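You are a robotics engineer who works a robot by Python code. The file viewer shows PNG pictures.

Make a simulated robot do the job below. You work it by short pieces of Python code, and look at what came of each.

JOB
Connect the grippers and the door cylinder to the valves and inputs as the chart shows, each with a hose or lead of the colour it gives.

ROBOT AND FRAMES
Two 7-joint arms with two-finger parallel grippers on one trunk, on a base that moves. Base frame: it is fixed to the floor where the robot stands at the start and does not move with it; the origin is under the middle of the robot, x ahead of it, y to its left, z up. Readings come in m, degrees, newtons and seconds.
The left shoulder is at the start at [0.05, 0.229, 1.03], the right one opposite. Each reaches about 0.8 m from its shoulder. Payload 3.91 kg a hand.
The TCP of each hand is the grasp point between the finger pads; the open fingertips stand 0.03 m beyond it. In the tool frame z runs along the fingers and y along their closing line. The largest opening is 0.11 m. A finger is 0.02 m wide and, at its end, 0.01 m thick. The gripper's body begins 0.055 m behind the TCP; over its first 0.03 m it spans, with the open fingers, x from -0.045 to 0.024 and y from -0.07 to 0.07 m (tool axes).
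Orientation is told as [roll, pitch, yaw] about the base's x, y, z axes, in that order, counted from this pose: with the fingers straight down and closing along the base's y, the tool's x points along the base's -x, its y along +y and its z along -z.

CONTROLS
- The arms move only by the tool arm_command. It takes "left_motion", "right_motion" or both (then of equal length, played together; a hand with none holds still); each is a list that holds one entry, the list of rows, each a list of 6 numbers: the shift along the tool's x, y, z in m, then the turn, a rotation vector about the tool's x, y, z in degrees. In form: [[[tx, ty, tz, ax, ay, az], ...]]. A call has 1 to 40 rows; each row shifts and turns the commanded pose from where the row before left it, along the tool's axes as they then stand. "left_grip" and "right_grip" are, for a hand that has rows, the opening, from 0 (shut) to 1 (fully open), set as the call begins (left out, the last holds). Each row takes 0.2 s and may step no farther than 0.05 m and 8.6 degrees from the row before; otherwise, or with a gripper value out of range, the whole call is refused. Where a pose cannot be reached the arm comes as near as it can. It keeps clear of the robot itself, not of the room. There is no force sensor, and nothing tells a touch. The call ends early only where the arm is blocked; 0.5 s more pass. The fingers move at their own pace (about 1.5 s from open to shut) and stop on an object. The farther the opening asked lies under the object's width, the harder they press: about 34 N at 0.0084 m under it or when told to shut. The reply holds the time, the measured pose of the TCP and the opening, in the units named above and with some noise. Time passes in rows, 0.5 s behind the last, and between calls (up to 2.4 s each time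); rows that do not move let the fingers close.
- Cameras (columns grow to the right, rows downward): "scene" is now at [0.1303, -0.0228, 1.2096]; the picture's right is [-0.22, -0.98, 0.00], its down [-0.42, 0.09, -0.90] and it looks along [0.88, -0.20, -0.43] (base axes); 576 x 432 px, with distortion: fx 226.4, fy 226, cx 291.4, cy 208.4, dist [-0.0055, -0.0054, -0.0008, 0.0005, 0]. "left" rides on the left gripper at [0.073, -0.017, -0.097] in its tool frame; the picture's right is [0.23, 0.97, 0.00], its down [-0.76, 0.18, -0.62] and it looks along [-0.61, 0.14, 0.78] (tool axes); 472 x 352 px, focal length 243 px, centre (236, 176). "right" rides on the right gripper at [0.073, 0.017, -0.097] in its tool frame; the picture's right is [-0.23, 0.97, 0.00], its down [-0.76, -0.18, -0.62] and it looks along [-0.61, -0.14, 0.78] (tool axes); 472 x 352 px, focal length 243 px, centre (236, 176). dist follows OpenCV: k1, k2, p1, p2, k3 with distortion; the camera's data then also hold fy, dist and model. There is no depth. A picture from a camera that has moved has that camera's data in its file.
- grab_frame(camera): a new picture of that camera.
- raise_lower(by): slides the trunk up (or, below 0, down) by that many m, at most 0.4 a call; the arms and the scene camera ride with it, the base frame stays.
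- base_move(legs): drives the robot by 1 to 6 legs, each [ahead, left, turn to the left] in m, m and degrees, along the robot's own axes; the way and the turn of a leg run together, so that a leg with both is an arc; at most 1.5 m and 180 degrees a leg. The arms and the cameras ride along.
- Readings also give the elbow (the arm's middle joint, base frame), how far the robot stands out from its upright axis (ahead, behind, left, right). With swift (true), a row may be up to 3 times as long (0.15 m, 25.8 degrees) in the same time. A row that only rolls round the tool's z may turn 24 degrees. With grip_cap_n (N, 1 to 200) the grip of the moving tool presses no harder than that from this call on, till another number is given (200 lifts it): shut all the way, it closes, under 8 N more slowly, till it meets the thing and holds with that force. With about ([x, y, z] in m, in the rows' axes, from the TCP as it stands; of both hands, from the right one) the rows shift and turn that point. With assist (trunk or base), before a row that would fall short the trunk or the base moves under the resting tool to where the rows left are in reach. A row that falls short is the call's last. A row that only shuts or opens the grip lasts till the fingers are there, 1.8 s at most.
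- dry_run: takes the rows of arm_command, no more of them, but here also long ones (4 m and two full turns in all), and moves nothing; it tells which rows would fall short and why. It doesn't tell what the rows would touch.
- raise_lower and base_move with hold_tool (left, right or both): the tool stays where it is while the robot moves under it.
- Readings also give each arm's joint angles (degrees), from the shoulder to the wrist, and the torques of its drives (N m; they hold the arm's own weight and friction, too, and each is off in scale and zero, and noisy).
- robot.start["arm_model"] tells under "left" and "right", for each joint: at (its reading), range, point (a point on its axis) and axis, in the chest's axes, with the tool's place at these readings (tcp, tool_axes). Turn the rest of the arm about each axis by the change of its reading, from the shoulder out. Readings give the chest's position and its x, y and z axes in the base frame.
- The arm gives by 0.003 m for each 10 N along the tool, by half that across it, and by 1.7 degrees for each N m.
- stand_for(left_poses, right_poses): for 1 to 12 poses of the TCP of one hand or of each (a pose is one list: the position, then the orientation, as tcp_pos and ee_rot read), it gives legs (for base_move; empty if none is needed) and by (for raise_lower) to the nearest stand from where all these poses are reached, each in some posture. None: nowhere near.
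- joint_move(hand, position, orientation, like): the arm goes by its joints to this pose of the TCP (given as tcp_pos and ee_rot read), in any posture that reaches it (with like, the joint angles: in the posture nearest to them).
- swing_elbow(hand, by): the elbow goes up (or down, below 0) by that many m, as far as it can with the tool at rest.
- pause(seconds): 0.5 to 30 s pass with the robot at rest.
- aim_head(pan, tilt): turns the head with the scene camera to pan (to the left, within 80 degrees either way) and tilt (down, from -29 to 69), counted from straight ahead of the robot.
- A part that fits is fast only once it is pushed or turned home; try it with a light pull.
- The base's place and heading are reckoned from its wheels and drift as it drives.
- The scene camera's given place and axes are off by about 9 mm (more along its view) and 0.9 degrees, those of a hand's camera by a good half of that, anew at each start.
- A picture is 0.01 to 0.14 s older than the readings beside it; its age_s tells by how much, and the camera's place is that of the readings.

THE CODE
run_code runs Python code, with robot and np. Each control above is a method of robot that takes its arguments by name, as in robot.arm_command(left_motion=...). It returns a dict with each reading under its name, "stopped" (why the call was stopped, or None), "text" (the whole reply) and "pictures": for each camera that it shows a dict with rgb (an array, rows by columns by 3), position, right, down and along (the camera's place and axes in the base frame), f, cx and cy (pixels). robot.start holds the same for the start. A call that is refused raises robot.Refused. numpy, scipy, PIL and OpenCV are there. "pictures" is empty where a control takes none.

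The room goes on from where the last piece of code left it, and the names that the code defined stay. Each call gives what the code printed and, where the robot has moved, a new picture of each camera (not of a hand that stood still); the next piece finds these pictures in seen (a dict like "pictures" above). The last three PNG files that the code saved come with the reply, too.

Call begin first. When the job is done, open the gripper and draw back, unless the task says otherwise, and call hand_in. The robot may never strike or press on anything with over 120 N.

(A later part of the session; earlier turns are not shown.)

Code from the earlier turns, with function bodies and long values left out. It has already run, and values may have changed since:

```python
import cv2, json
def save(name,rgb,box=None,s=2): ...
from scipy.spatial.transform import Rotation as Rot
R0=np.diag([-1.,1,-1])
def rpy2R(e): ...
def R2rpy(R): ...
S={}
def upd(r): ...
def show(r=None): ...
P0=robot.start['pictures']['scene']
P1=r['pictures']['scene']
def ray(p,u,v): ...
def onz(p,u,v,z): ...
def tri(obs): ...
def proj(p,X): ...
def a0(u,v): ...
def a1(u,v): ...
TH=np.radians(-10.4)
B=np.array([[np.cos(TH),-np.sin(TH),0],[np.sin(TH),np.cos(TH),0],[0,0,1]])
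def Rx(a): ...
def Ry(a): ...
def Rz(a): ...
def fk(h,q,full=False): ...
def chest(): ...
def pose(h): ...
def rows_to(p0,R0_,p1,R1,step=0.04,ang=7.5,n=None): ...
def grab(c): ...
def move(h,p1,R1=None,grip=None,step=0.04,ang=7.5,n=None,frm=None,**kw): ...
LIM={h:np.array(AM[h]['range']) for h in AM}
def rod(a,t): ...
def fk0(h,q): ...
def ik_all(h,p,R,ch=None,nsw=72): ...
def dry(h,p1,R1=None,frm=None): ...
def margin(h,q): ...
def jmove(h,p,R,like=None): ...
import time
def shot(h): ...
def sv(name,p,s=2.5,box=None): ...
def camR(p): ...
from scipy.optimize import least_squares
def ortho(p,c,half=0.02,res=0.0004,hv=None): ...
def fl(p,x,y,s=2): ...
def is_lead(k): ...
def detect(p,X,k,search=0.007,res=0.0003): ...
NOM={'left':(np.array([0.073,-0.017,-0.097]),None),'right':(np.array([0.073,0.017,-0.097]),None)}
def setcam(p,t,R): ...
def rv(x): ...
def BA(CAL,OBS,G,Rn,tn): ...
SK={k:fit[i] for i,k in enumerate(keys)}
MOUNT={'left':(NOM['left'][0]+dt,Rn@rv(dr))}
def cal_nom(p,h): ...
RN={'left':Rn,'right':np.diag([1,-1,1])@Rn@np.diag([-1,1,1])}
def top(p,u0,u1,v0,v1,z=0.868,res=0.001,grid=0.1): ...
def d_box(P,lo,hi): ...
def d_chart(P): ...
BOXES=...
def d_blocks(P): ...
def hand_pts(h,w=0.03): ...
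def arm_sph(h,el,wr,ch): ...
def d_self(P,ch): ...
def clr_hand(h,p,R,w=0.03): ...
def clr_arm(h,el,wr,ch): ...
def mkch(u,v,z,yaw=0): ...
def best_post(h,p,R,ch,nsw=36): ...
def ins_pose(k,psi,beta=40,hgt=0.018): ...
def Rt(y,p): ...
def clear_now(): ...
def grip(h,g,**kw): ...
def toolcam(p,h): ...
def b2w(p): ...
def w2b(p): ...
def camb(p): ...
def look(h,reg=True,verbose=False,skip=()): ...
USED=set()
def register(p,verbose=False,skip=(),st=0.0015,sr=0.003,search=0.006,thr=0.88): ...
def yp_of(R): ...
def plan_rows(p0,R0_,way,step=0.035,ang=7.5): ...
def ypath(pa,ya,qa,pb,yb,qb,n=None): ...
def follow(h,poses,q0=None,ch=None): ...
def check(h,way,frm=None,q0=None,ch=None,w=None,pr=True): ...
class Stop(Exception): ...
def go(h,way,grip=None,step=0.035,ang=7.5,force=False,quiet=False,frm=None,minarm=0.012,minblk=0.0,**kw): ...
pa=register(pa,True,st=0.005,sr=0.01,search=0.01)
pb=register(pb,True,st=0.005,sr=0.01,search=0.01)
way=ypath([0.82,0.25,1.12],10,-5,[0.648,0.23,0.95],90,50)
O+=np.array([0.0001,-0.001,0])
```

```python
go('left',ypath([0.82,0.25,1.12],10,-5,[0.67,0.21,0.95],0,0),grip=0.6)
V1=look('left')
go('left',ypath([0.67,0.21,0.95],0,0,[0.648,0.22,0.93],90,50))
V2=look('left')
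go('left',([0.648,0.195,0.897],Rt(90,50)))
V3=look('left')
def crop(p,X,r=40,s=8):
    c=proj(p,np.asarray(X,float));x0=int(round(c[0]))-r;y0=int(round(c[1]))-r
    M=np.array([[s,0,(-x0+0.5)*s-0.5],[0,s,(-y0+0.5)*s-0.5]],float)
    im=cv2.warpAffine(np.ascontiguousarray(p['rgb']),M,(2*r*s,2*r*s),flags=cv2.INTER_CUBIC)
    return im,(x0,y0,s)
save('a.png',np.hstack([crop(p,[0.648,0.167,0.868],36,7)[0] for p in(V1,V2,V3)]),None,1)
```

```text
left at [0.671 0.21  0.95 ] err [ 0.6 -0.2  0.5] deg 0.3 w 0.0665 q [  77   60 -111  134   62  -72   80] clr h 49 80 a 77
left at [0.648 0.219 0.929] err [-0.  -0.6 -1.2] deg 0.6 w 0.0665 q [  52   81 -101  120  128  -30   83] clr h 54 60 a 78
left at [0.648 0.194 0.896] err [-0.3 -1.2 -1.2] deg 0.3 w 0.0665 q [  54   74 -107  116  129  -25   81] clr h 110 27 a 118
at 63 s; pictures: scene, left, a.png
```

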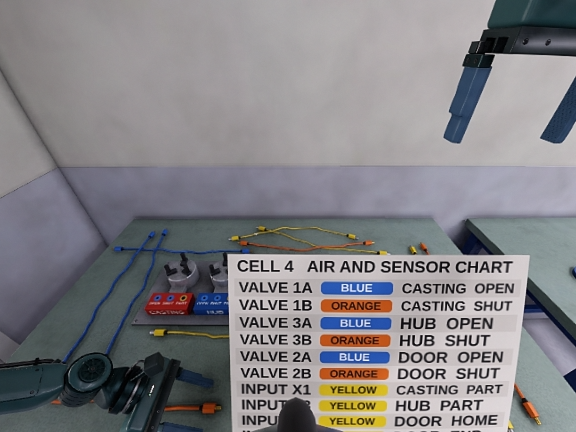

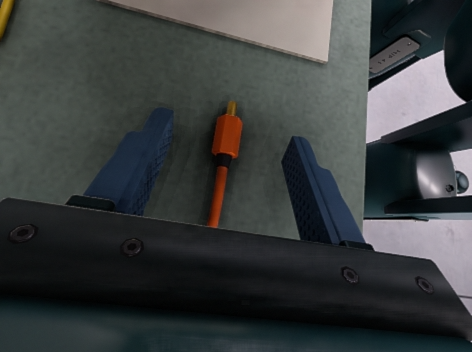

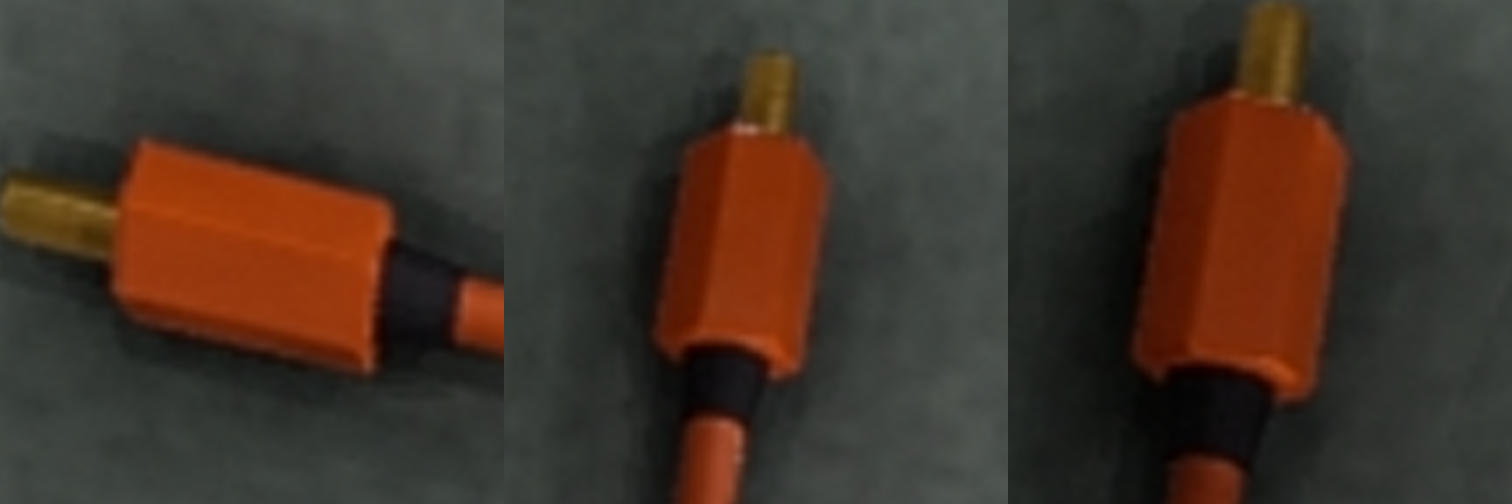

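```python
DIM={'hose':dict(Lb=0.025,Rc=0.0085,Lt=0.014,rt=0.003,Lo=0.009,ro=0.0048,ro2=0.0036),'lead':dict(Lb=0.025,Rc=0.0095,Lt=0.012,rt=0.005,Lo=0.009,ro=0.0048,ro2=0.003)}
def kind(col): return 'lead' if col=='yellow' else 'hose'
def ring(x,r,n,a0=0): a=a0+np.arange(n)*2*np.pi/n;return np.stack([np.full(n,x),r*np.cos(a),r*np.sin(a)],1)
def parts(c,R,D):   # plug frame: x to tip, y through hex corners
    b=np.vstack([ring(-D['Lb']/2,D['Rc'],6),ring(D['Lb']/2,D['Rc'],6)])
    e=D['Lb']/2+D['Lt']
    t=np.vstack([ring(D['Lb']/2,D['rt'],16),ring(e-0.0008,D['rt'],16),ring(e,D['rt']-0.0008,16)])
    o=np.vstack([ring(-D['Lb']/2,D['ro'],16),ring(-D['Lb']/2-D['Lo'],D['ro2'],16)])
    return [c+x@R.T for x in(b,t,o)]
def hull(uv): return uv[cv2.convexHull(uv.astype(np.float32),returnPoints=False).ravel()]
def sdf(poly,Q):
    e=np.roll(poly,-1,0)-poly;Ln=np.linalg.norm(e,axis=1);ok=Ln>1e-6;e=e[ok]/Ln[ok,None];pl=poly[ok]
    n=np.stack([e[:,1],-e[:,0]],1)
    if np.mean(((pl-pl.mean(0))*n).sum(1))<0: n=-n
    return (Q@n.T-(pl*n).sum(1)).max(1)
def finger_pts(t,R,w):
    out=[]
    for s in(-1,1):
        for z0,z1,th in((0.006,0.0305,0.0105),(-0.06,0.006,0.017)):
            out.append(t+np.array([[x,s*(w/2+y),z] for x in(-0.0103,0.0103) for y in(0.0003,th) for z in(z0,z1)])@R.T)
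    return out
def draw(im,box,p,polys,col=(255,255,255)):
    x0,y0,s=box
    for P in polys: cv2.polylines(im,[np.int32(np.round(((hull(proj(p,P))-[x0,y0])*s-0.5)*8))],True,col,1,cv2.LINE_AA,3)
def overlay(p,c,R,D,r=36,s=7,X=None,extra=()):
    im,box=crop(p,c if X is None else X,r,s);im=np.clip(255*(im/255.)**0.75,0,255).astype(np.uint8)
    draw(im,box,p,parts(c,R,D));draw(im,box,p,extra,(0,255,0));return im
def feat(rgb,col):
    f=rgb.astype(np.float32);R_,G_,B_=f[...,0],f[...,1],f[...,2];s=f.sum(-1)+25
    return {'orange':(R_-1.3*G_)/s,'blue':(B_-0.8*G_-0.8*R_)/s,'yellow':(R_+G_-2.6*B_)/s/2,'brass':(G_-1.3*B_)/s}[col]
def edge_obs(p,c,R,D,rng=3.0,w=None,tip=True):
    """edge points along the model's silhouette normals"""
    P=parts(c,R,D);H=[hull(proj(p,x)) for x in P];img=cv2.GaussianBlur(p['rgb'].astype(np.float32),(0,0),0.5);img=np.sqrt(np.maximum(img,0)+8)
    occ=[] if w is None else [hull(proj(p,x)) for x in finger_pts(*p['tool'],w)]
    out=[]
    for pi in((0,1) if tip else (0,)):
        h=H[pi];cen=h.mean(0);per=np.linalg.norm(np.roll(h,-1,0)-h,axis=1);cs=np.concatenate([[0],np.cumsum(per)])
        for sp in np.arange(0.5,cs[-1],1.2):
            i=np.searchsorted(cs,sp)-1;a,b=h[i],h[(i+1)%len(h)];q=a+(b-a)*(sp-cs[i])/per[i];n=np.array([b[1]-a[1],a[0]-b[0]])/per[i]
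            if n@(q-cen)<0: n=-n
            if any(sdf(H[j],q[None])[0]<1.0 for j in range(3) if j!=pi) or any(sdf(o,q[None])[0]<1.5 for o in occ): continue
            ts=np.arange(-rng,rng+0.01,0.25);xy=q+ts[:,None]*n-0.5
            v=cv2.remap(img,xy[None,:,0].astype(np.float32),xy[None,:,1].astype(np.float32),cv2.INTER_CUBIC)[0]**2
            g=np.linalg.norm(v[4:]-v[:-4],axis=1);tt=ts[2:-2];gw=g*np.exp(-(tt/(1.5*rng))**2);j=np.argmax(gw)
            if g[j]<9 or j==0 or j==len(g)-1: continue
            den=g[j-1]-2*g[j]+g[j+1];dj=np.clip(0.5*(g[j-1]-g[j+1])/den,-1,1) if den<0 else 0
            out.append((pi,q+(tt[j]+0.25*dj)*n))
    return out
def edge_res(p,c,R,D,ob):
    P=parts(c,R,D);r=[]
    for pi in(0,1):
        Q=np.array([q for i,q in ob if i==pi])
        if len(Q): r.append(sdf(hull(proj(p,P[pi])),Q))
    return np.concatenate(r) if r else np.zeros(0)
def blob(p,X,col,rad=0.02,thr=0.15):
    im,XX=ortho(p,X,rad+0.02,0.0005);m=(feat(im,col)>thr).astype(np.uint8)
    m=cv2.morphologyEx(m,cv2.MORPH_OPEN,cv2.getStructuringElement(cv2.MORPH_ELLIPSE,(21,21)))
    n,lab,st,cen=cv2.connectedComponentsWithStats(m)
    if n<2: return None
    i=1+np.argmin(np.linalg.norm(cen[1:]-m.shape[0]/2,axis=1));Q=XX[lab==i][:,:2];ev,V=np.linalg.eigh(np.cov(Q.T))
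    return np.append(Q.mean(0),X[2]),np.degrees(np.arctan2(V[1,1],V[0,1]))
for p in(V1,V2,V3): print(blob(p,np.array([0.648,0.167,0.867]),'orange'))
c0=blob(V3,np.array([0.648,0.167,0.867]),'orange')[0]
x=np.zeros(17);D=dict(DIM['hose'])
def un(x):
    D=dict(DIM['hose']);D['Lb']+=x[4];D['Rc']+=x[5];D['Lt']+=x[6];D['rt']+=x[7]
    return c0+x[:3],Rz(-90+np.degrees(x[3])),D
for rng in(4,3,2,2):
    c,R,D=un(x);obs=[edge_obs(p,c+x[8+3*i:11+3*i],R,D,rng) for i,p in enumerate((V1,V2,V3))]
    def res(x):
        c,R,D=un(x);return np.concatenate([edge_res(p,c+x[8+3*i:11+3*i],R,D,obs[i])/0.3 for i,p in enumerate((V1,V2,V3))]+[x[8:]/0.0005])
    s=least_squares(res,x,loss='cauchy',x_scale=1e-3);x=s.x
c,R,D=un(x);print(c,np.degrees(x[3]),D,x[8:]*1e3)
save('a.png',np.hstack([overlay(p,c+x[8+3*i:11+3*i],R,D) for i,p in enumerate((V1,V2,V3))]),None,1)
```

```text
(array([0.6488, 0.1672, 0.867 ]), np.float64(92.59165642264544))
(array([0.6494, 0.1662, 0.867 ]), np.float64(87.548024419926))
(array([0.6496, 0.1657, 0.867 ]), np.float64(87.93557231196682))
[0.6491 0.1675 0.8671] 1.3869801424582708 {'Lb': np.float64(0.023225182321357844), 'Rc': np.float64(0.008164484435619214), 'Lt': np.float64(0.012351637850484553), 'rt': np.float64(0.002425476883008844), 'Lo': 0.009, 'ro': 0.0048, 'ro2': 0.0036} [-0.1245  0.1503 -0.2117 -0.028   0.1034 -0.0197  0.1601 -0.3597  0.2482]
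at 63 s; pictures: a.png
```

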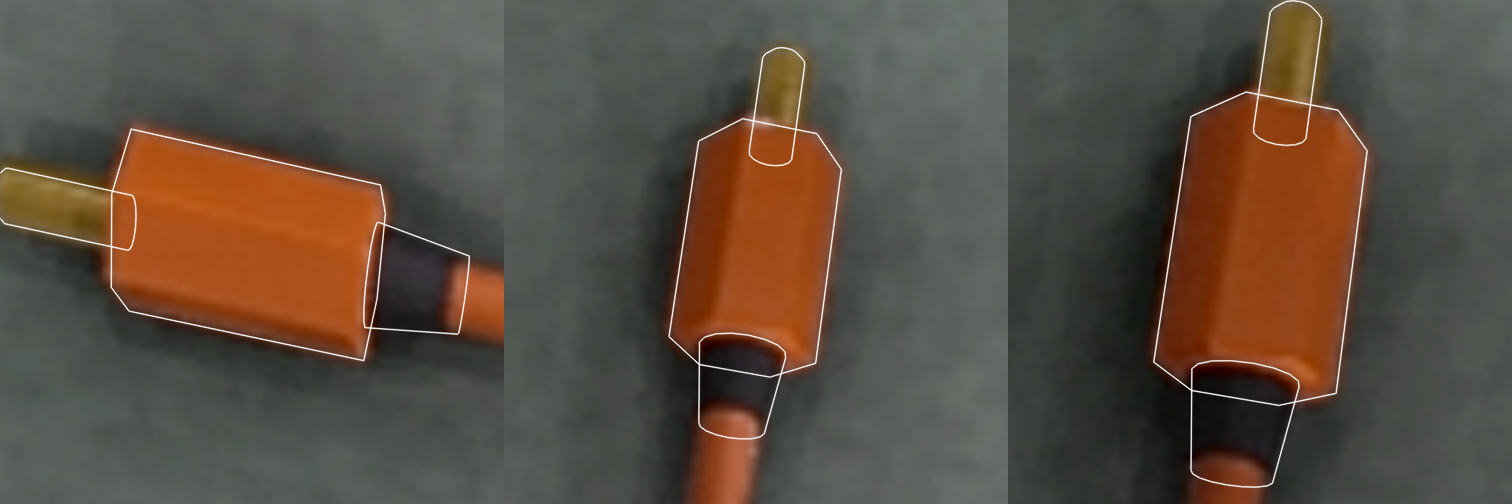

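```python
ZT=0.8596
DIM['hose'].update(Lb=0.0233,Rc=0.0082,Lt=0.0124,rt=0.0025,Lo=0.0075,H=0.0075,Ltrue=0.013)
def grasp_pose(c,phi,al=50,back=0.0045,h0=0.007):
    R=Rt(phi+180,al);d=Rz(phi)[:,0];a=np.radians(al)
    loc=np.array([(-0.02+h0/np.sin(a))/2,0,0.03-h0/np.cos(a)/2])
    return c-back*d-R@loc,R
def fit_table(p,c,phi,col,w=None,free_z=False,rngs=(4,3,2)):
    D=DIM[kind(col)];x=np.zeros(4)
    def un(x): return c+x[:3],Rz(phi+np.degrees(x[3]))
    for rng in rngs:
        ob=edge_obs(p,*un(x),D,rng,w)
        s=least_squares(lambda x:np.concatenate([edge_res(p,*un(x),D,ob)/0.3,[x[2]/(0.003 if free_z else 0.0001)]]),x,loss='cauchy',x_scale=1e-3);x=s.x
    return c+x[:3],phi+np.degrees(x[3]),(len(ob),float(np.median(np.abs(s.fun))*0.3))
def nudge(h,d,dR=None,grip=None,n=1,**kw):
    p,R=pose(h);d=np.asarray(d,float)
    rvv=np.zeros(3) if dR is None else np.degrees(Rot.from_matrix(R.T@dR@R).as_rotvec())
    n=max(n,int(np.ceil(np.linalg.norm(d)/0.04)),int(np.ceil(np.linalg.norm(rvv)/7)))
    rows=rows_to(p,R,p+d,R@rv(np.radians(rvv)),n=n)
    a={h+'_motion':[rows]}
    if grip is not None: a[h+'_grip']=grip
    r=upd(robot.arm_command(**a,**kw))
    if r['stopped']: print('STOPPED',r['stopped'])
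    return r
c1,phi1,qual=fit_table(V3,np.array([0.6491,0.1675,0.8671]),-88.6,'orange',S['left_gripper_width']);print(c1,phi1,qual)
gp,gR=grasp_pose(c1,phi1);print(gp,clr_hand('left',gp,gR))
t,R=V3['tool']
nudge('left',gp+[0,0,0.008]-t,gR@R.T,grip=0.3,n=3)
V4=look('left');c1,phi1,qual=fit_table(V4,c1,phi1,'orange',S['left_gripper_width']);print(c1,phi1,qual)
gp,gR=grasp_pose(c1,phi1);t,R=V4['tool'];print((gp-t)*1e3)
nudge('left',gp-t,gR@R.T,n=2)
V5=look('left');c2,phi2,qual=fit_table(V5,c1,phi1,'orange',S['left_gripper_width']);print(c2,phi2,qual,(grasp_pose(c2,phi2)[0]-V5['tool'][0])*1e3)
print(grip('left',0.0))
V6=look('left')
save('a.png',np.hstack([overlay(p,cc,Rz(ph),DIM['hose']) for p,cc,ph in((V4,c1,phi1),(V5,c2,phi2),(V6,c2,phi2))]),None,1)
```

```text
[0.6493 0.1671 0.8671] -88.88414727793753 (109, 0.1666425994567433)
[0.6489 0.1869 0.887 ] (np.float64(0.10753956166051523), np.float64(0.017029754590710555))
[0.6492 0.1673 0.8671] -88.9461649467499 (113, 0.19976124570453638)
[-0.3332 -0.1093 -8.4282]
[0.6496 0.1672 0.8671] -88.95030129167999 (119, 0.20978395635910196) [-0.0657 -1.0899  0.0598]
0.015
at 66 s; pictures: scene, left, a.png
```

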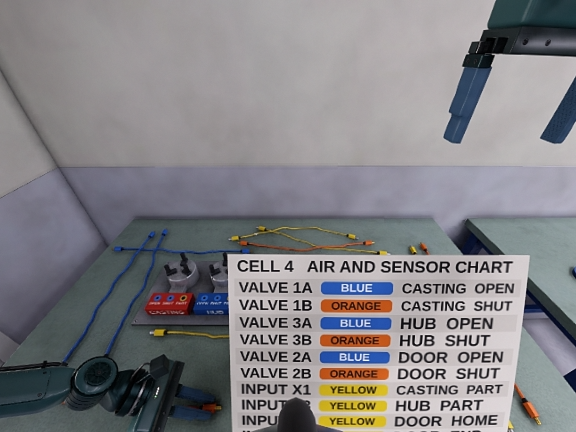

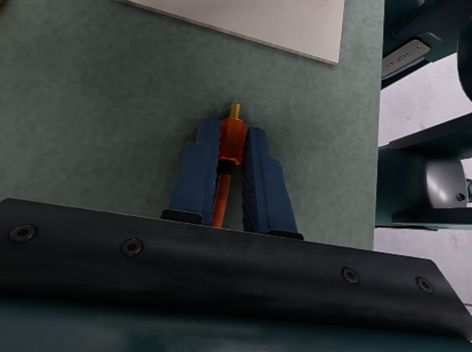

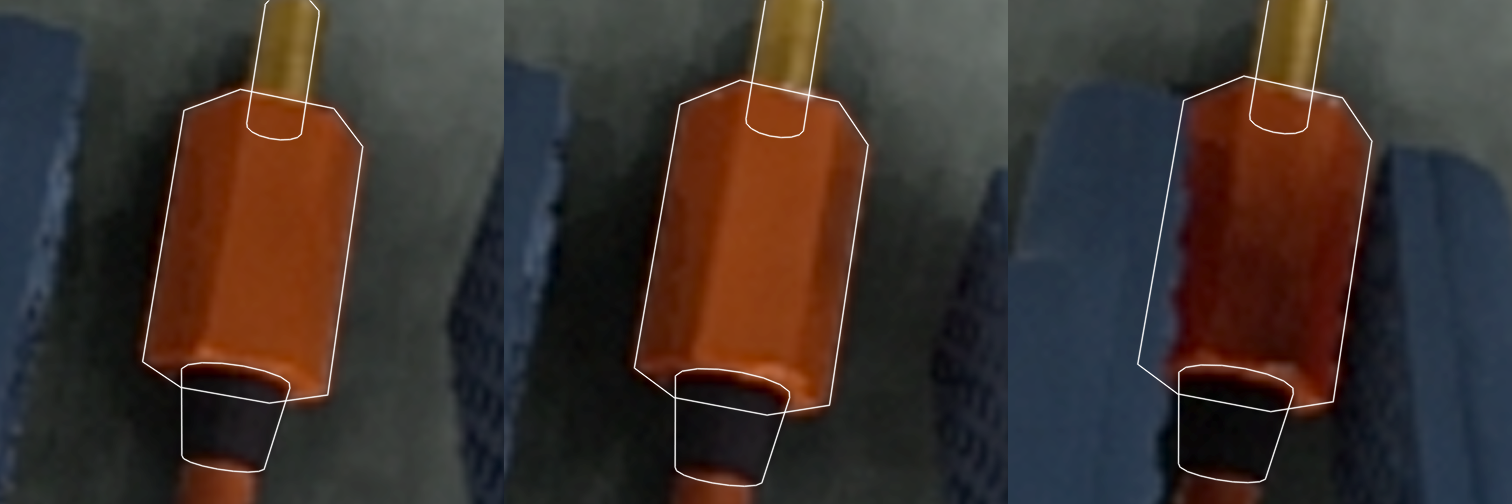

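```python
t,R=V5['tool'];IN={'left':(R.T@(c2-t),R.T@Rz(phi2),'orange')};print(IN)
def fit_hand(p,h,rngs=(3,2,2),sp=0.0015,sa=0.04,prior=None):
    ct,Rt_,col=prior or IN[h];D=DIM[kind(col)];pc=toolcam(p,h);pc['tool']=(np.zeros(3),np.eye(3));w=S[h+'_gripper_width']
    x=np.zeros(5)
    def un(x): return ct+x[:3],rv([0,x[3],0])@Rt_@rv([0,0,x[4]])
    for rng in rngs:
        ob=edge_obs(pc,*un(x),D,rng,w)
        s=least_squares(lambda x:np.concatenate([edge_res(pc,*un(x),D,ob)/0.6,[x[0]/sp,x[1]/0.0004,x[2]/sp,x[3]/sa,x[4]/0.01]]),x,loss='cauchy',f_scale=1.0,x_scale=1e-3);x=s.x
    c,R=un(x);print('in hand shift mm',np.round(x[:3]*1e3,1),'tilt',np.round(np.degrees(x[3:]),1),'n',len(ob),'med %.2f'%(np.median(np.abs(s.fun))*0.6))
    return (c,R,col),pc
def hand_overlay(pc,I,r=36,s=7): return overlay(pc,I[0],I[1],DIM[kind(I[2])],r,s,X=I[0]+0.005*I[1][:,0])
I0,pc0=fit_hand(V6,'left')
p,R=pose('left')
go('left',[(p+[0,0,0.04],R),(p+[0.02,0.04,0.12],R)])
V7=look('left');I1,pc1=fit_hand(V7,'left')
p,R=pose('left')
go('left',ypath(p,91,50,[0.72,0.28,1.05],0,0)+ypath([0.72,0.28,1.05],0,0,[0.76,0.24,1.03],-60,-40))
V8=look('left');I2,pc2=fit_hand(V8,'left')
save('a.png',np.hstack([hand_overlay(pc0,I0),hand_overlay(pc1,I1),hand_overlay(pc2,I2)]),None,1)
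save('b.png',grab('scene')['rgb'],(0,170,290,432),3)
```

```text
{'left': (array([-0.0019,  0.    ,  0.0288]), array([[ 0.6399,  0.0023,  0.7684],
       [ 0.0003, -1.    ,  0.0027],
       [ 0.7684, -0.0015, -0.6399]]), 'orange')}
in hand shift mm [ 0.3 -0.1 -0.3] tilt [-0.7  1.1] n 46 med 0.21
left at [0.666 0.226 1.008] err [-2.6 -1.4  0.7] deg 0.5 w 0.015 q [  66   89 -100  127  126  -40   95] clr h 99 37 a 128
in hand shift mm [-0.7 -0.1  0.9] tilt [1.  0.2] n 48 med 0.33
left at [0.761 0.242 1.029] err [ 0.7  2.3 -1. ] deg 0.4 w 0.015 q [  78   85 -101  128   92  -35  -26] clr h 104 137 a 144
in hand shift mm [ 0.6 -0.7 -0.1] tilt [-1.7  0.1] n 47 med 0.44
at 73 s; pictures: scene, left, a.png, b.png
```

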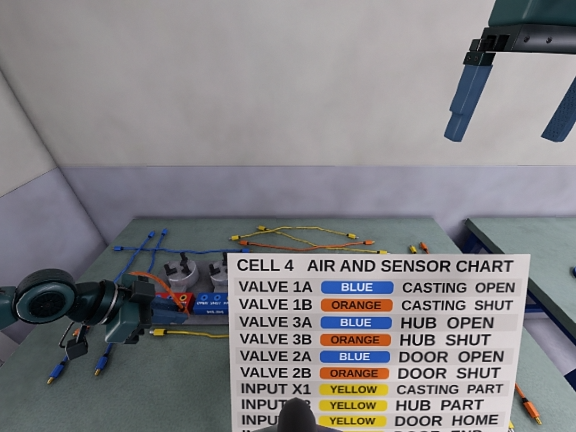

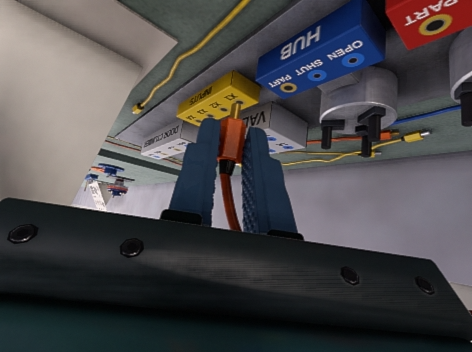

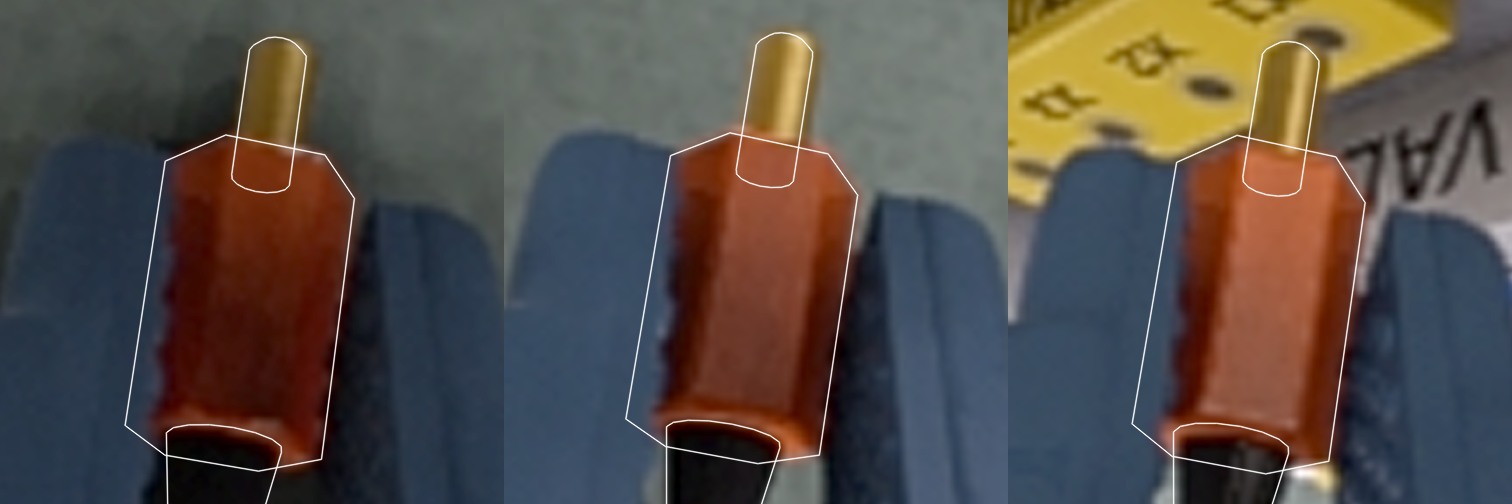

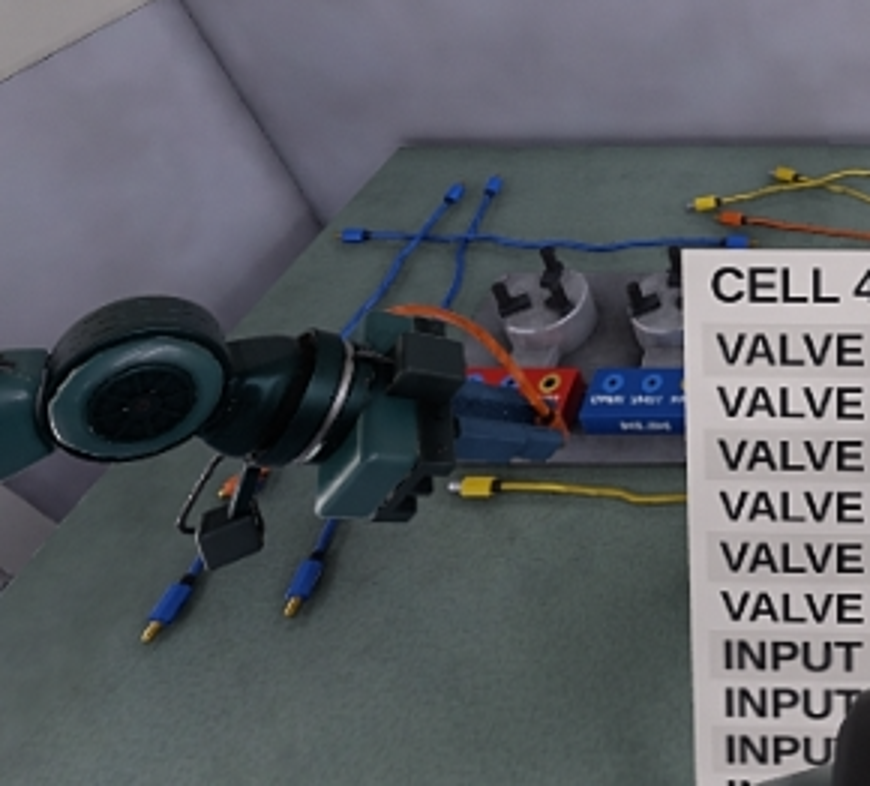

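```python
def ins_pose(k,psi,beta=40,hgt=0.0165):
    R=Rt(psi,-beta);return SK[k]+[0,0,hgt]-R@np.array([-0.0055,0,0.0246]),R
t0=time.time()
for h,ks,sg in(('left',['D_HOME','D_END','D_SHUT'],-1),('right',['X4','X2','2A','2B'],1)):
  for k in ks:
    for beta in(30,40):
      s='%s %s b%d:'%(h,k,beta)
      for psi in(0,30,60,90,120,150):
        p,R=ins_pose(k,psi*sg,beta);hc=clr_hand(h,p,R)
        if min(hc)<0.004: continue
        bb=None
        for u,yaw in((0.42,0),(0.385,25*sg)):
          for v in np.arange(-0.45,0.36,0.1):
            b=best_post(h,p,R,mkch(u,v,1.28,yaw),24)
            if b and(bb is None or b[0]>bb[0][0]): bb=(b,v,yaw)
        if bb and bb[0][0]>0.012: s+=' [%d v%.2f y%d c%.0f h%.0f ez%.2f]'%(psi*sg,bb[1],bb[2],bb[0][0]*1000,hc[0]*1000,bb[0][5][2])
      print(s)
print(time.time()-t0)
```

```text
left D_HOME b30: [0 v-0.05 y-25 c23 h48 ez1.30] [-30 v-0.45 y-25 c38 h61 ez1.34] [-60 v0.05 y-25 c45 h45 ez1.21] [-90 v0.05 y-25 c65 h100 ez1.17] [-120 v0.05 y-25 c64 h124 ez1.18] [-150 v-0.25 y-25 c22 h146 ez1.31]
left D_HOME b40: [0 v-0.15 y-25 c16 h38 ez1.31] [-30 v-0.45 y-25 c29 h38 ez1.31] [-60 v-0.45 y-25 c33 h32 ez1.34] [-90 v0.05 y-25 c66 h91 ez1.17] [-120 v0.05 y-25 c65 h125 ez1.18]
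left D_END b30: [-30 v-0.35 y-25 c21 h37 ez1.38] [-60 v-0.35 y-25 c44 h59 ez1.38] [-90 v-0.45 y-25 c51 h80 ez1.38] [-120 v-0.35 y-25 c34 h109 ez1.32] [-150 v-0.35 y-25 c28 h142 ez1.31]
left D_END b40: [-30 v-0.15 y-25 c14 h25 ez1.31] [-60 v-0.45 y-25 c36 h62 ez1.39] [-90 v0.05 y-25 c62 h88 ez1.16] [-120 v-0.25 y-25 c17 h123 ez1.31]
left D_SHUT b30: [-60 v-0.45 y-25 c39 h43 ez1.39] [-90 v-0.45 y-25 c44 h72 ez1.35] [-120 v-0.45 y-25 c25 h90 ez1.31] [-150 v-0.45 y-25 c22 h121 ez1.30]
left D_SHUT b40: [-60 v-0.45 y-25 c33 h36 ez1.39] [-90 v-0.45 y-25 c35 h72 ez1.34] [-120 v-0.35 y-25 c21 h100 ez1.30]
right X4 b30: [30 v-0.15 y25 c15 h8 ez1.29] [60 v0.35 y25 c30 h36 ez1.35] [90 v-0.25 y25 c43 h54 ez1.15] [120 v0.25 y25 c28 h85 ez1.33] [150 v0.25 y25 c21 h114 ez1.30]
right X4 b40: [60 v0.25 y25 c20 h37 ez1.32] [90 v-0.25 y25 c53 h64 ez1.19] [120 v-0.25 y25 c26 h100 ez1.13]
right X2 b30: [60 v0.25 y25 c29 h13 ez1.39] [90 v0.35 y25 c47 h37 ez1.21] [120 v0.35 y25 c47 h57 ez1.22] [150 v0.35 y25 c58 h87 ez1.22]
right X2 b40: [90 v0.35 y25 c25 h41 ez1.34] [120 v0.35 y25 c23 h66 ez1.19] [150 v0.35 y25 c34 h101 ez1.20]
right 2A b30: [0 v0.35 y25 c62 h83 ez1.26] [30 v0.35 y25 c63 h86 ez1.24] [60 v0.35 y25 c41 h139 ez1.30] [90 v0.25 y25 c23 h166 ez1.31]
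right 2A b40: [0 v0.35 y25 c60 h55 ez1.25] [30 v0.35 y25 c61 h77 ez1.17] [60 v0.25 y25 c28 h131 ez1.31] [90 v0.05 y25 c18 h168 ez1.30]
right 2B b30: [0 v0.35 y25 c46 h41 ez1.27] [30 v0.35 y25 c54 h44 ez1.29] [60 v0.35 y25 c54 h95 ez1.37] [90 v0.15 y25 c35 h122 ez1.32] [120 v0.25 y25 c22 h141 ez1.30]
right 2B b40: [0 v0.35 y25 c18 h13 ez1.24] [30 v0.35 y25 c32 h36 ez1.27] [60 v0.25 y25 c40 h87 ez1.37] [90 v0.25 y25 c18 h124 ez1.30]
13.386233806610107
at 73 s; pictures: none, as the robot has not moved
```

```python
p,R=pose('left')
go('left',ypath(p,-60,-40,[0.72,0.27,1.05],0,0)+ypath([0.72,0.27,1.05],0,0,[0.63,0.23,0.99],80,50))
sa=grab('scene')
gp,gR=grasp_pose(np.array([0.595,0.15,0.8671]),-95)
go('left',[(gp+[0,0.0,0.04],gR)])
sb=grab('scene');V=look('left')
save('a.png',np.hstack([sa['rgb'][170:,:290],sb['rgb'][170:,:290]]),None,2.4)
```

```text
left at [0.629 0.228 0.99 ] err [-0.7 -2.5  0.3] deg 0.3 w 0.015 q [  63   89 -101  127  126  -47   85] clr h 100 120 a 136
left at [0.595 0.17  0.93 ] err [-2.   0.4  3.1] deg 0.4 w 0.015 q [  59   79 -114  129  112  -24   94] clr h 74 57 a 148
at 80 s; pictures: scene, left, a.png
```

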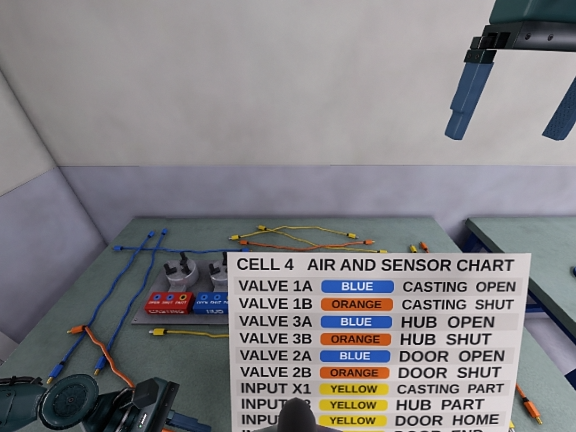

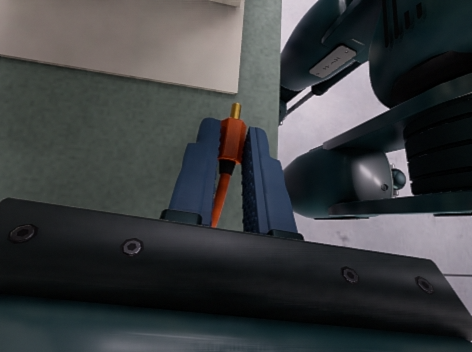

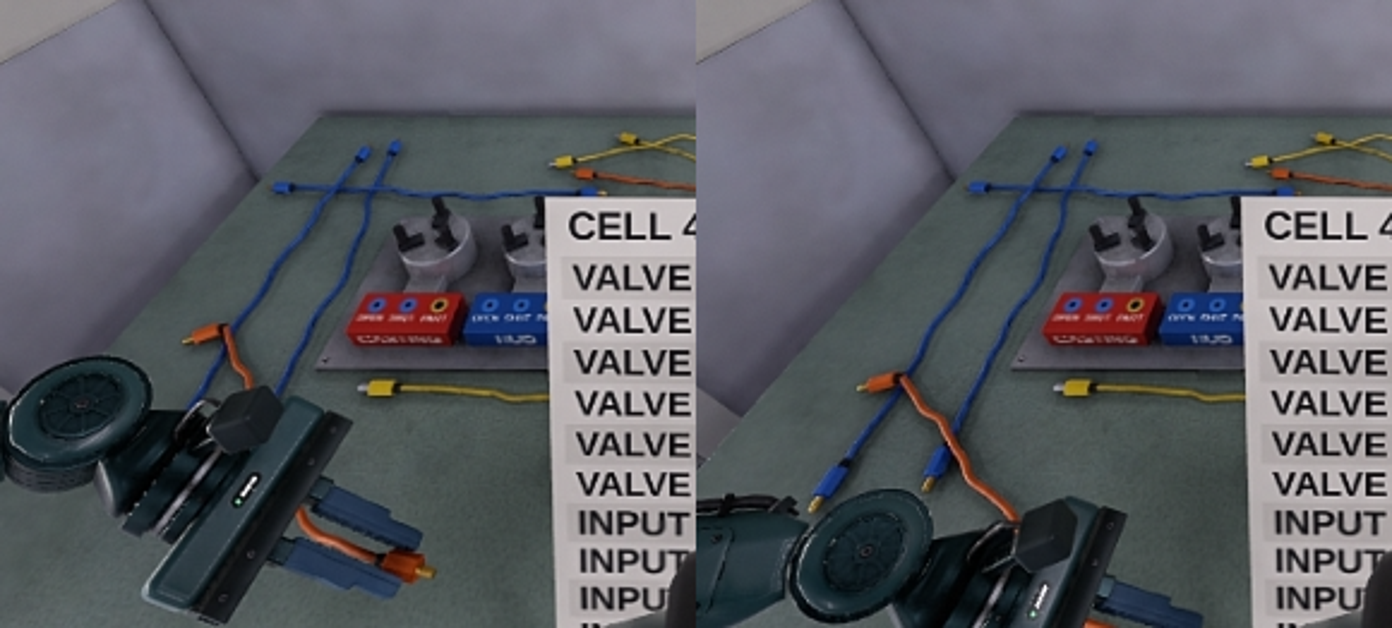

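```python
gp,gR=grasp_pose(np.array([0.61,0.145,0.8671]),-100)
go('left',[(gp+[0,0.0,0.01],gR)]);p,R=pose('left');nudge('left',gp+[0,0,0.001]-p)
grip('left',0.3)
p,R=pose('left')
go('left',[(p+[0,0.02,0.04],R)]+ypath(p+[0,0.02,0.04],80,50,[0.78,0.32,1.10],0,-10),grip=0.3)
def tip_pose(X,psi,al):  # fingers pointing along psi, tilted al, camera underneath/behind
    R=Rt(psi,-al);return np.array(X)-R@np.array([0.005,0,0.025]),R
for nm,X in (('E',[1.125,0.177,0.867]),('H',[1.152,0.215,0.867]),('Hcable',[1.16,0.18,0.864]),('I',[1.21,0.12,0.867])):
  for al in(30,40,50):
    for flip in(0,1):
      s='%s al%d flip%d'%(nm,al,flip)
      for psi in(0,-30):
        p,R=tip_pose(X,psi,al)
        if flip: R=R@Rz(180)
        hc=clr_hand('left',p,R);bb=None
        for u,yaw,z in((0.42,0,1.28),(0.42,0,1.18),(0.385,-25,1.28),(0.385,-25,1.2)):
          for v in(0,0.1,0.2):
            b=best_post('left',p,R,mkch(u,v,z,yaw),18)
            if b and b[0]>0.02: s+=' [%d v%.1f y%d z%.2f c%.0f h%.0f]'%(psi,v,yaw,z,b[0]*1e3,hc[1]*1e3);break
      print(s)
```

```text
left at [0.616 0.162 0.896] err [ 2.2 -2.  -0.6] deg 0.2 w 0.015 q [  57   71 -111  120  118  -27   88] clr h 76 27 a 118
left at [0.781 0.321 1.099] err [ 1.   1.1 -1.4] deg 0.3 w 0.0327 q [ 93  77 -93 124  84 -83  47] clr h 87 38 a 130
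E al30 flip0 [0 v0.0 y0 z1.28 c63 h-14] [0 v0.0 y0 z1.18 c64 h-14] [0 v0.0 y-25 z1.28 c66 h-14] [0 v0.0 y-25 z1.20 c66 h-14] [-30 v0.0 y0 z1.28 c51 h-22] [-30 v0.0 y0 z1.18 c64 h-22] [-30 v0.0 y-25 z1.28 c65 h-22] [-30 v0.0 y-25 z1.20 c66 h-22]
E al30 flip1 [0 v0.0 y0 z1.28 c63 h21] [0 v0.0 y0 z1.18 c64 h21] [0 v0.0 y-25 z1.28 c66 h21] [0 v0.0 y-25 z1.20 c66 h21] [-30 v0.0 y0 z1.28 c51 h17] [-30 v0.0 y0 z1.18 c64 h17] [-30 v0.0 y-25 z1.28 c65 h17] [-30 v0.0 y-25 z1.20 c66 h17]
E al40 flip0 [0 v0.0 y0 z1.28 c44 h-20] [0 v0.0 y0 z1.18 c45 h-20] [0 v0.0 y-25 z1.28 c47 h-20] [0 v0.0 y-25 z1.20 c46 h-20] [-30 v0.0 y0 z1.28 c45 h-27] [-30 v0.0 y0 z1.18 c47 h-27] [-30 v0.0 y-25 z1.28 c48 h-27] [-30 v0.0 y-25 z1.20 c49 h-27]
E al40 flip1 [0 v0.0 y0 z1.28 c44 h3] [0 v0.0 y0 z1.18 c45 h3] [0 v0.0 y-25 z1.28 c47 h3] [0 v0.0 y-25 z1.20 c46 h3] [-30 v0.0 y0 z1.28 c45 h-3] [-30 v0.0 y0 z1.18 c47 h-3] [-30 v0.0 y-25 z1.28 c48 h-3] [-30 v0.0 y-25 z1.20 c48 h-3]
E al50 flip0 [0 v0.0 y-25 z1.28 c21 h-22] [-30 v0.0 y0 z1.18 c21 h-29] [-30 v0.0 y-25 z1.28 c22 h-29] [-30 v0.0 y-25 z1.20 c22 h-29]
E al50 flip1 [0 v0.0 y-25 z1.28 c21 h-19] [-30 v0.0 y0 z1.18 c21 h-19] [-30 v0.0 y-25 z1.28 c22 h-19] [-30 v0.0 y-25 z1.20 c22 h-19]
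H al30 flip0 [0 v0.0 y0 z1.18 c63 h-9] [0 v0.0 y-25 z1.28 c65 h-9] [0 v0.0 y-25 z1.20 c66 h-9] [-30 v0.0 y0 z1.18 c61 h21] [-30 v0.0 y-25 z1.28 c64 h21] [-30 v0.0 y-25 z1.20 c65 h21]
H al30 flip1 [0 v0.0 y0 z1.18 c63 h21] [0 v0.0 y-25 z1.28 c65 h21] [0 v0.0 y-25 z1.20 c66 h21] [-30 v0.0 y0 z1.18 c61 h21] [-30 v0.0 y-25 z1.28 c64 h21] [-30 v0.0 y-25 z1.20 c65 h21]
H al40 flip0 [0 v0.0 y0 z1.28 c44 h-21] [0 v0.0 y0 z1.18 c46 h-21] [0 v0.0 y-25 z1.28 c47 h-21] [0 v0.0 y-25 z1.20 c47 h-21] [-30 v0.0 y0 z1.18 c56 h17] [-30 v0.0 y-25 z1.28 c57 h17] [-30 v0.0 y-25 z1.20 c58 h17]
H al40 flip1 [0 v0.0 y0 z1.28 c44 h19] [0 v0.0 y0 z1.18 c46 h19] [0 v0.0 y-25 z1.28 c47 h19] [0 v0.0 y-25 z1.20 c47 h19] [-30 v0.0 y0 z1.18 c56 h19] [-30 v0.0 y-25 z1.28 c57 h19] [-30 v0.0 y-25 z1.20 c58 h19]
H al50 flip0 [0 v0.0 y-25 z1.28 c20 h-28] [0 v0.0 y-25 z1.20 c21 h-28] [-30 v0.0 y0 z1.18 c22 h5] [-30 v0.0 y-25 z1.28 c22 h5] [-30 v0.0 y-25 z1.20 c24 h5]
H al50 flip1 [0 v0.0 y-25 z1.28 c20 h-4] [0 v0.0 y-25 z1.20 c21 h-4] [-30 v0.0 y0 z1.18 c22 h10] [-30 v0.0 y-25 z1.28 c22 h10] [-30 v0.0 y-25 z1.20 c24 h10]
Hcable al30 flip0 [0 v0.0 y0 z1.18 c63 h10] [0 v0.0 y-25 z1.28 c64 h10] [0 v0.0 y-25 z1.20 c66 h10] [-30 v0.0 y-25 z1.28 c64 h11] [-30 v0.0 y-25 z1.20 c65 h11]
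Hcable al30 flip1 [0 v0.0 y0 z1.18 c63 h18] [0 v0.0 y-25 z1.28 c64 h18] [0 v0.0 y-25 z1.20 c66 h18] [-30 v0.0 y-25 z1.28 c64 h18] [-30 v0.0 y-25 z1.20 c65 h18]
Hcable al40 flip0 [0 v0.0 y0 z1.28 c36 h1] [0 v0.0 y0 z1.18 c45 h1] [0 v0.0 y-25 z1.28 c46 h1] [0 v0.0 y-25 z1.20 c47 h1] [-30 v0.0 y0 z1.18 c54 h4] [-30 v0.0 y-25 z1.28 c55 h4] [-30 v0.0 y-25 z1.20 c56 h4]
Hcable al40 flip1 [0 v0.0 y0 z1.28 c36 h16] [0 v0.0 y0 z1.18 c45 h16] [0 v0.0 y-25 z1.28 c46 h16] [0 v0.0 y-25 z1.20 c47 h16] [-30 v0.0 y0 z1.18 c54 h16] [-30 v0.0 y-25 z1.28 c55 h16] [-30 v0.0 y-25 z1.20 c56 h16]
Hcable al50 flip0 [-30 v0.0 y0 z1.18 c27 h-0] [-30 v0.0 y-25 z1.28 c27 h-0] [-30 v0.0 y-25 z1.20 c29 h-0]
Hcable al50 flip1 [-30 v0.0 y0 z1.18 c27 h14] [-30 v0.0 y-25 z1.28 c27 h14] [-30 v0.0 y-25 z1.20 c29 h14]
I al30 flip0 [0 v0.0 y-25 z1.20 c49 h21] [-30 v0.0 y-25 z1.20 c28 h21]
I al30 flip1 [0 v0.0 y-25 z1.20 c49 h21] [-30 v0.0 y-25 z1.20 c28 h21]
I al40 flip0 [0 v0.0 y-25 z1.28 c45 h14] [0 v0.0 y-25 z1.20 c64 h14] [-30 v0.0 y-25 z1.20 c64 h19]
I al40 flip1 [0 v0.0 y-25 z1.28 c45 h19] [0 v0.0 y-25 z1.20 c64 h19] [-30 v0.0 y-25 z1.20 c64 h19]
I al50 flip0 [0 v0.0 y-25 z1.28 c52 h5] [0 v0.0 y-25 z1.20 c48 h5] [-30 v0.0 y-25 z1.28 c41 h12] [-30 v0.0 y-25 z1.20 c42 h12]
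I al50 flip1 [0 v0.0 y-25 z1.28 c52 h17] [0 v0.0 y-25 z1.20 c48 h17] [-30 v0.0 y-25 z1.28 c41 h17] [-30 v0.0 y-25 z1.20 c42 h17]
at 86 s; pictures: scene, left
```

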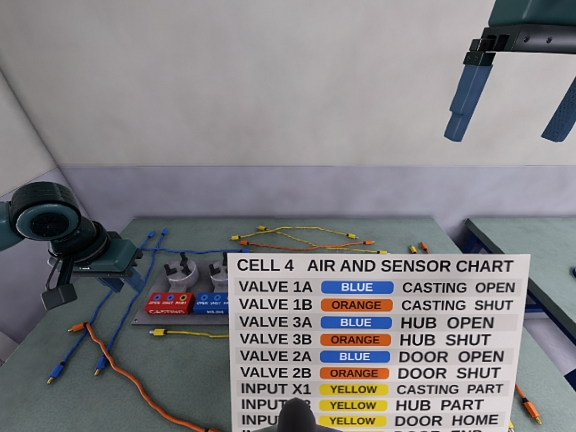

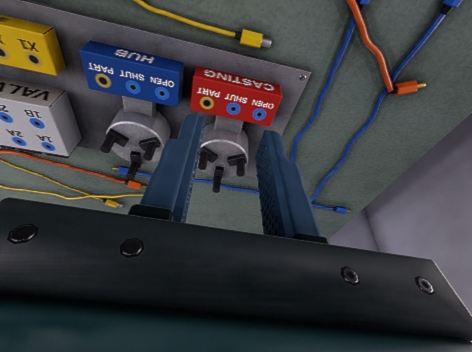

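```python
P1b=dict(P1)
for k in('position','right','down','along'): P1b[k]=B.T@P1[k]
for xy in[(400,905),(275,1075),(470,790)]: print(onz(P1b,xy[0]/2.5,xy[1]/2.5,0))
P0b=dict(P0)
for k in('position','right','down','along'): P0b[k]=B.T@P0[k]
print('corner',tri([(P0b,226/2.5,110/2.5+80),(P1b,438/2.5,258/2.5)]))
def rereg(h='left',views=None):
    global O,B,TH
    p=look(h,False);p=register(p,True,st=0.01,sr=0.02,search=0.012)
    if p['nreg']<3: print('too few');return p
    t0,R0_=p['tool_read'];t1,R1=p['tool']
    dy=Rot.from_matrix(R1@R0_.T).as_rotvec()[2]
    if abs(dy)<0.002: dy=0
    w=b2w(t0);TH-=dy;B=Rz(np.degrees(TH));O=t1-B.T@w;O[2]=0.5*(O[2])
    print('dyaw %.2f O'%np.degrees(dy),O,'chest',chest()[0]);return p
r=upd(robot.base_move(legs=[[0.0,0.10,0],[0.025,0,0]]));print(r['stopped'],chest()[0])
go('left',([0.83,0.28,1.12],Rt(0,-5)),grip=1.0)
p=rereg()
clear_now()
```

```text
[0.3841 0.8013 0.    ]
[0.0888 0.8644 0.    ]
[0.645  0.7809 0.    ]
corner (array([1.1372, 0.7732, 1.128 ]), array([0.0064, 0.0064]))
None [0.4133 0.1005 1.2817]
left at [0.832 0.28  1.123] err [2.1 0.1 2.7] deg 0.5 w 0.1096 q [ 95  48 -90 116  90 -90  68] clr h 135 175 a 123
reg ['C_OPEN', 'C_SHUT', 'C_PART', 'H_OPEN', 'H_SHUT', 'H_PART', 'X1', 'X2', '2A', '3A', '1B', '2B'] err [0.04 0.03 0.01 0.03 0.03 0.01 0.01 0.02 0.01 0.05 0.03 0.03] dt mm [-0.  -0.9 -0.4] dr [-0.04  0.01  0.16]
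dyaw -0.15 O [-0.0007  0.0004 -0.0002] chest [0.4127 0.1003 1.282 ]
left: hand-chart 135 hand-blocks 180 arm 183 self 160 el [0.68 0.55 1.3 ] | right: hand-chart 185 hand-blocks 460 arm 198 self 155 el [ 0.59 -0.33  1.48] |
at 90 s; pictures: scene, right, left
```

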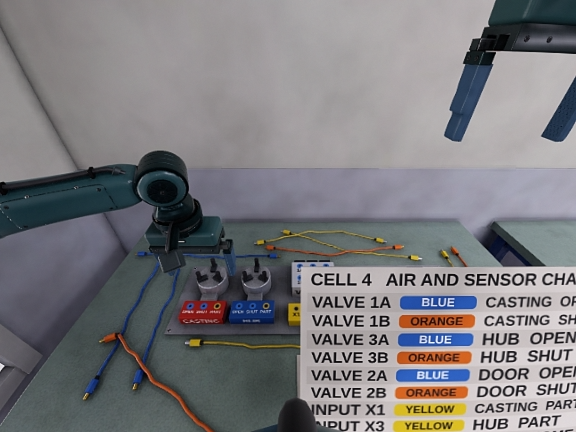

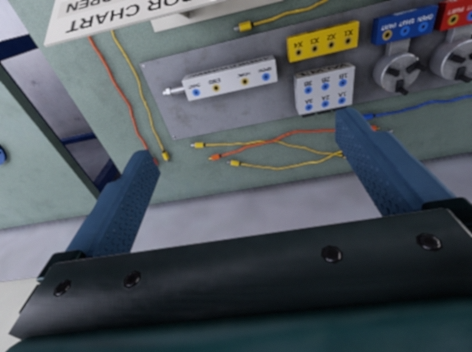

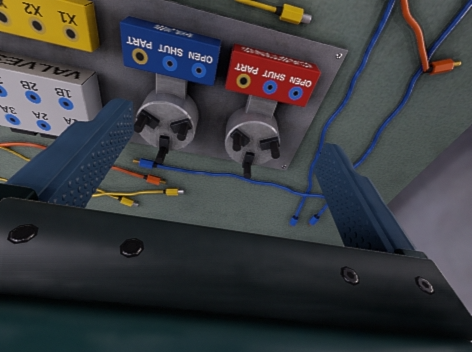

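```python
def d_blocks(P):
    d=np.min([d_box(P,*b) for b in BOXES],0)
    for v in(0.335,0.205):
        q=np.stack([np.hypot(P[...,0]-0.963,P[...,1]-v)-0.043,P[...,2]-0.953],-1)
        d=np.minimum(d,np.linalg.norm(np.maximum(q,0),axis=-1)+np.minimum(q.max(-1),0))
    return np.minimum(d,np.minimum(1.28-P[...,0],0.73-P[...,1]))
def cur_yp(h,ynear=0):
    y,q=yp_of(pose(h)[1]);return y+360*np.round((ynear-y)/360),q
def goyp(h,pts,ynear=None,**kw):
    """pts: list of (pos,yaw,pitch)"""
    p,_=pose(h);y,q=cur_yp(h,YAW[h] if ynear is None else ynear);way=[]
    for p1,y1,q1 in pts: way+=ypath(p,y,q,p1,y1,q1);p,y,q=p1,y1,q1
    if kw.pop('test',False): 
        rows=check(h,way)[0];print(robot.dry_run(**{h+'_motion':[rows[:40]]})['text']);return
    try: return go(h,way,**kw)
    finally: YAW[h]=cur_yp(h,y)[0]
YAW={'left':0,'right':0}
def view_top(h,u0=0.54,u1=1.1,v0=0.05,v1=0.7,name='a.png',p=None,res=0.001,z=0.868):
    p=p or look(h);save(name,top(p,u0,u1,v0,v1,z,res),None,1);return p
goyp('left',[([0.70,0.42,1.12],0,10)])
p=view_top('left',0.54,1.0,0.1,0.7,res=0.0007)
print(blob(p,np.array([0.727,0.438,0.867]),'blue',thr=0.05))
gp,gR=grasp_pose(np.array([0.727,0.438,0.8671]),180)
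goyp('left',[(gp+[0.01,0,0.05],0,50),(gp,0,50)],test=True)
```

```text
left at [0.697 0.419 1.119] err [-2.9 -0.6 -0.8] deg 0.1 w 0.1096 q [  93   83  -88  132  102 -100   50] clr h 149 192 a 36
(array([0.7278, 0.4402, 0.867 ]), np.float64(-166.20642465808263))
check: rows 8 hand-chart 256 hand-blocks 7 arm 41 self 153 ikerr 0.2 qend [  66.   46. -105.   71.  105. -100.   24.]
every row is in reach
at 92 s; pictures: scene, left, a.png
```

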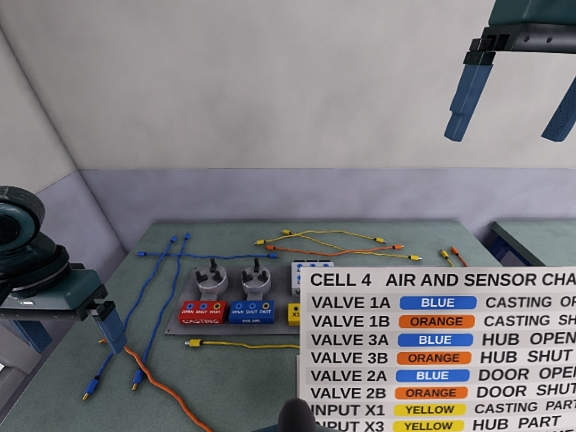

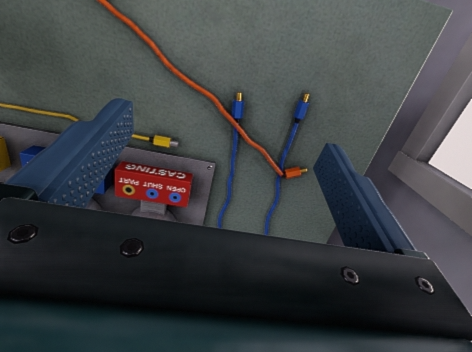

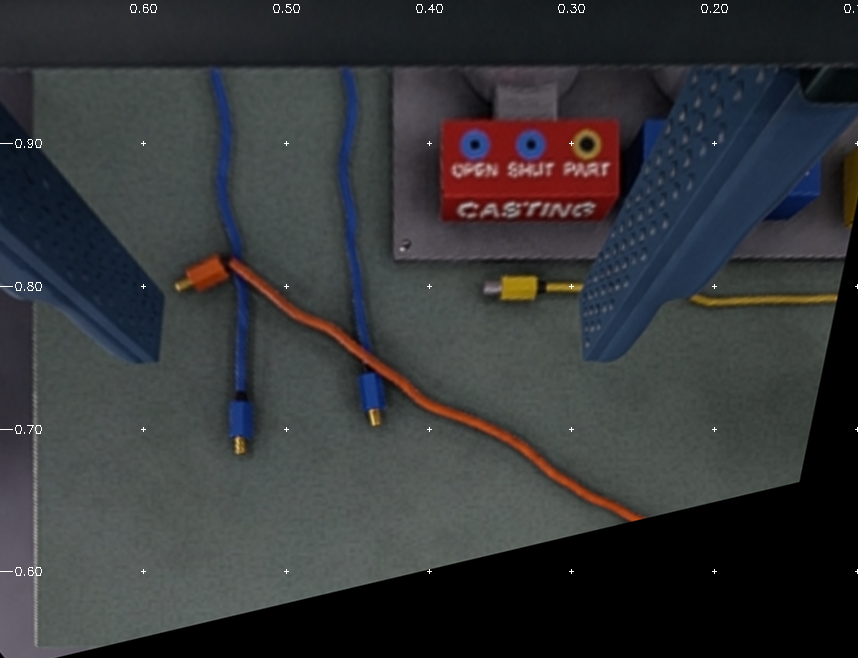

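```python
def wrap(a,near=0): return a+360*np.round((near-a)/360)
def locate(p,c,phi,col,w=None,useblob=True):
    c=np.array(c,float)
    if useblob:
        b=blob(p,c,col,0.015,{'blue':0.05,'orange':0.12,'yellow':0.15}[col])
        if b is not None and np.linalg.norm(b[0]-c)<0.015: c=b[0]
    best=None
    for dph in(-12,0,12):
        r=fit_table(p,c,phi+dph,col,w)
        sc=r[2][0]/(0.25+r[2][1])
        if best is None or sc>best[0]: best=(sc,r)
    return best[1]
c,phi,ql=locate(p,[0.81,0.555,0.8671],115,'orange');print(c,phi,ql)
def vgrasp(c,phi,y,off=0.0,tipz=0.001,pitch=0):
    R=Rt(y,pitch);X=c+off*Rz(phi)[:,0];X=X.copy();X[2]=c[2]-0.0075+tipz+0.01*abs(np.sin(np.radians(pitch)))
    return X-0.03*R[:,2],R
y=wrap(phi+180);gp,gR=vgrasp(c,phi,y,0.003)
goyp('left',[(gp+[0,0,0.05],y,0),(gp,y,0),(gp+[0,0,0.05],y,0),([0.70,0.56,0.93],-90,0),([0.61,0.58,0.895],-90,0)],test=True)
print(S['left_elbow'])
```

```text
[0.8088 0.555  0.8671] 114.19424419887694 (40, 0.13829359881268033)
check: rows 21 hand-chart 264 hand-blocks 21 arm 30 self 201 ikerr 0.0 qend [  66.  104. -114.  118.   70.  -46.  -70.]
every row is in reach
[0.6219, 0.5316, 1.2854]
at 92 s; pictures: scene
```

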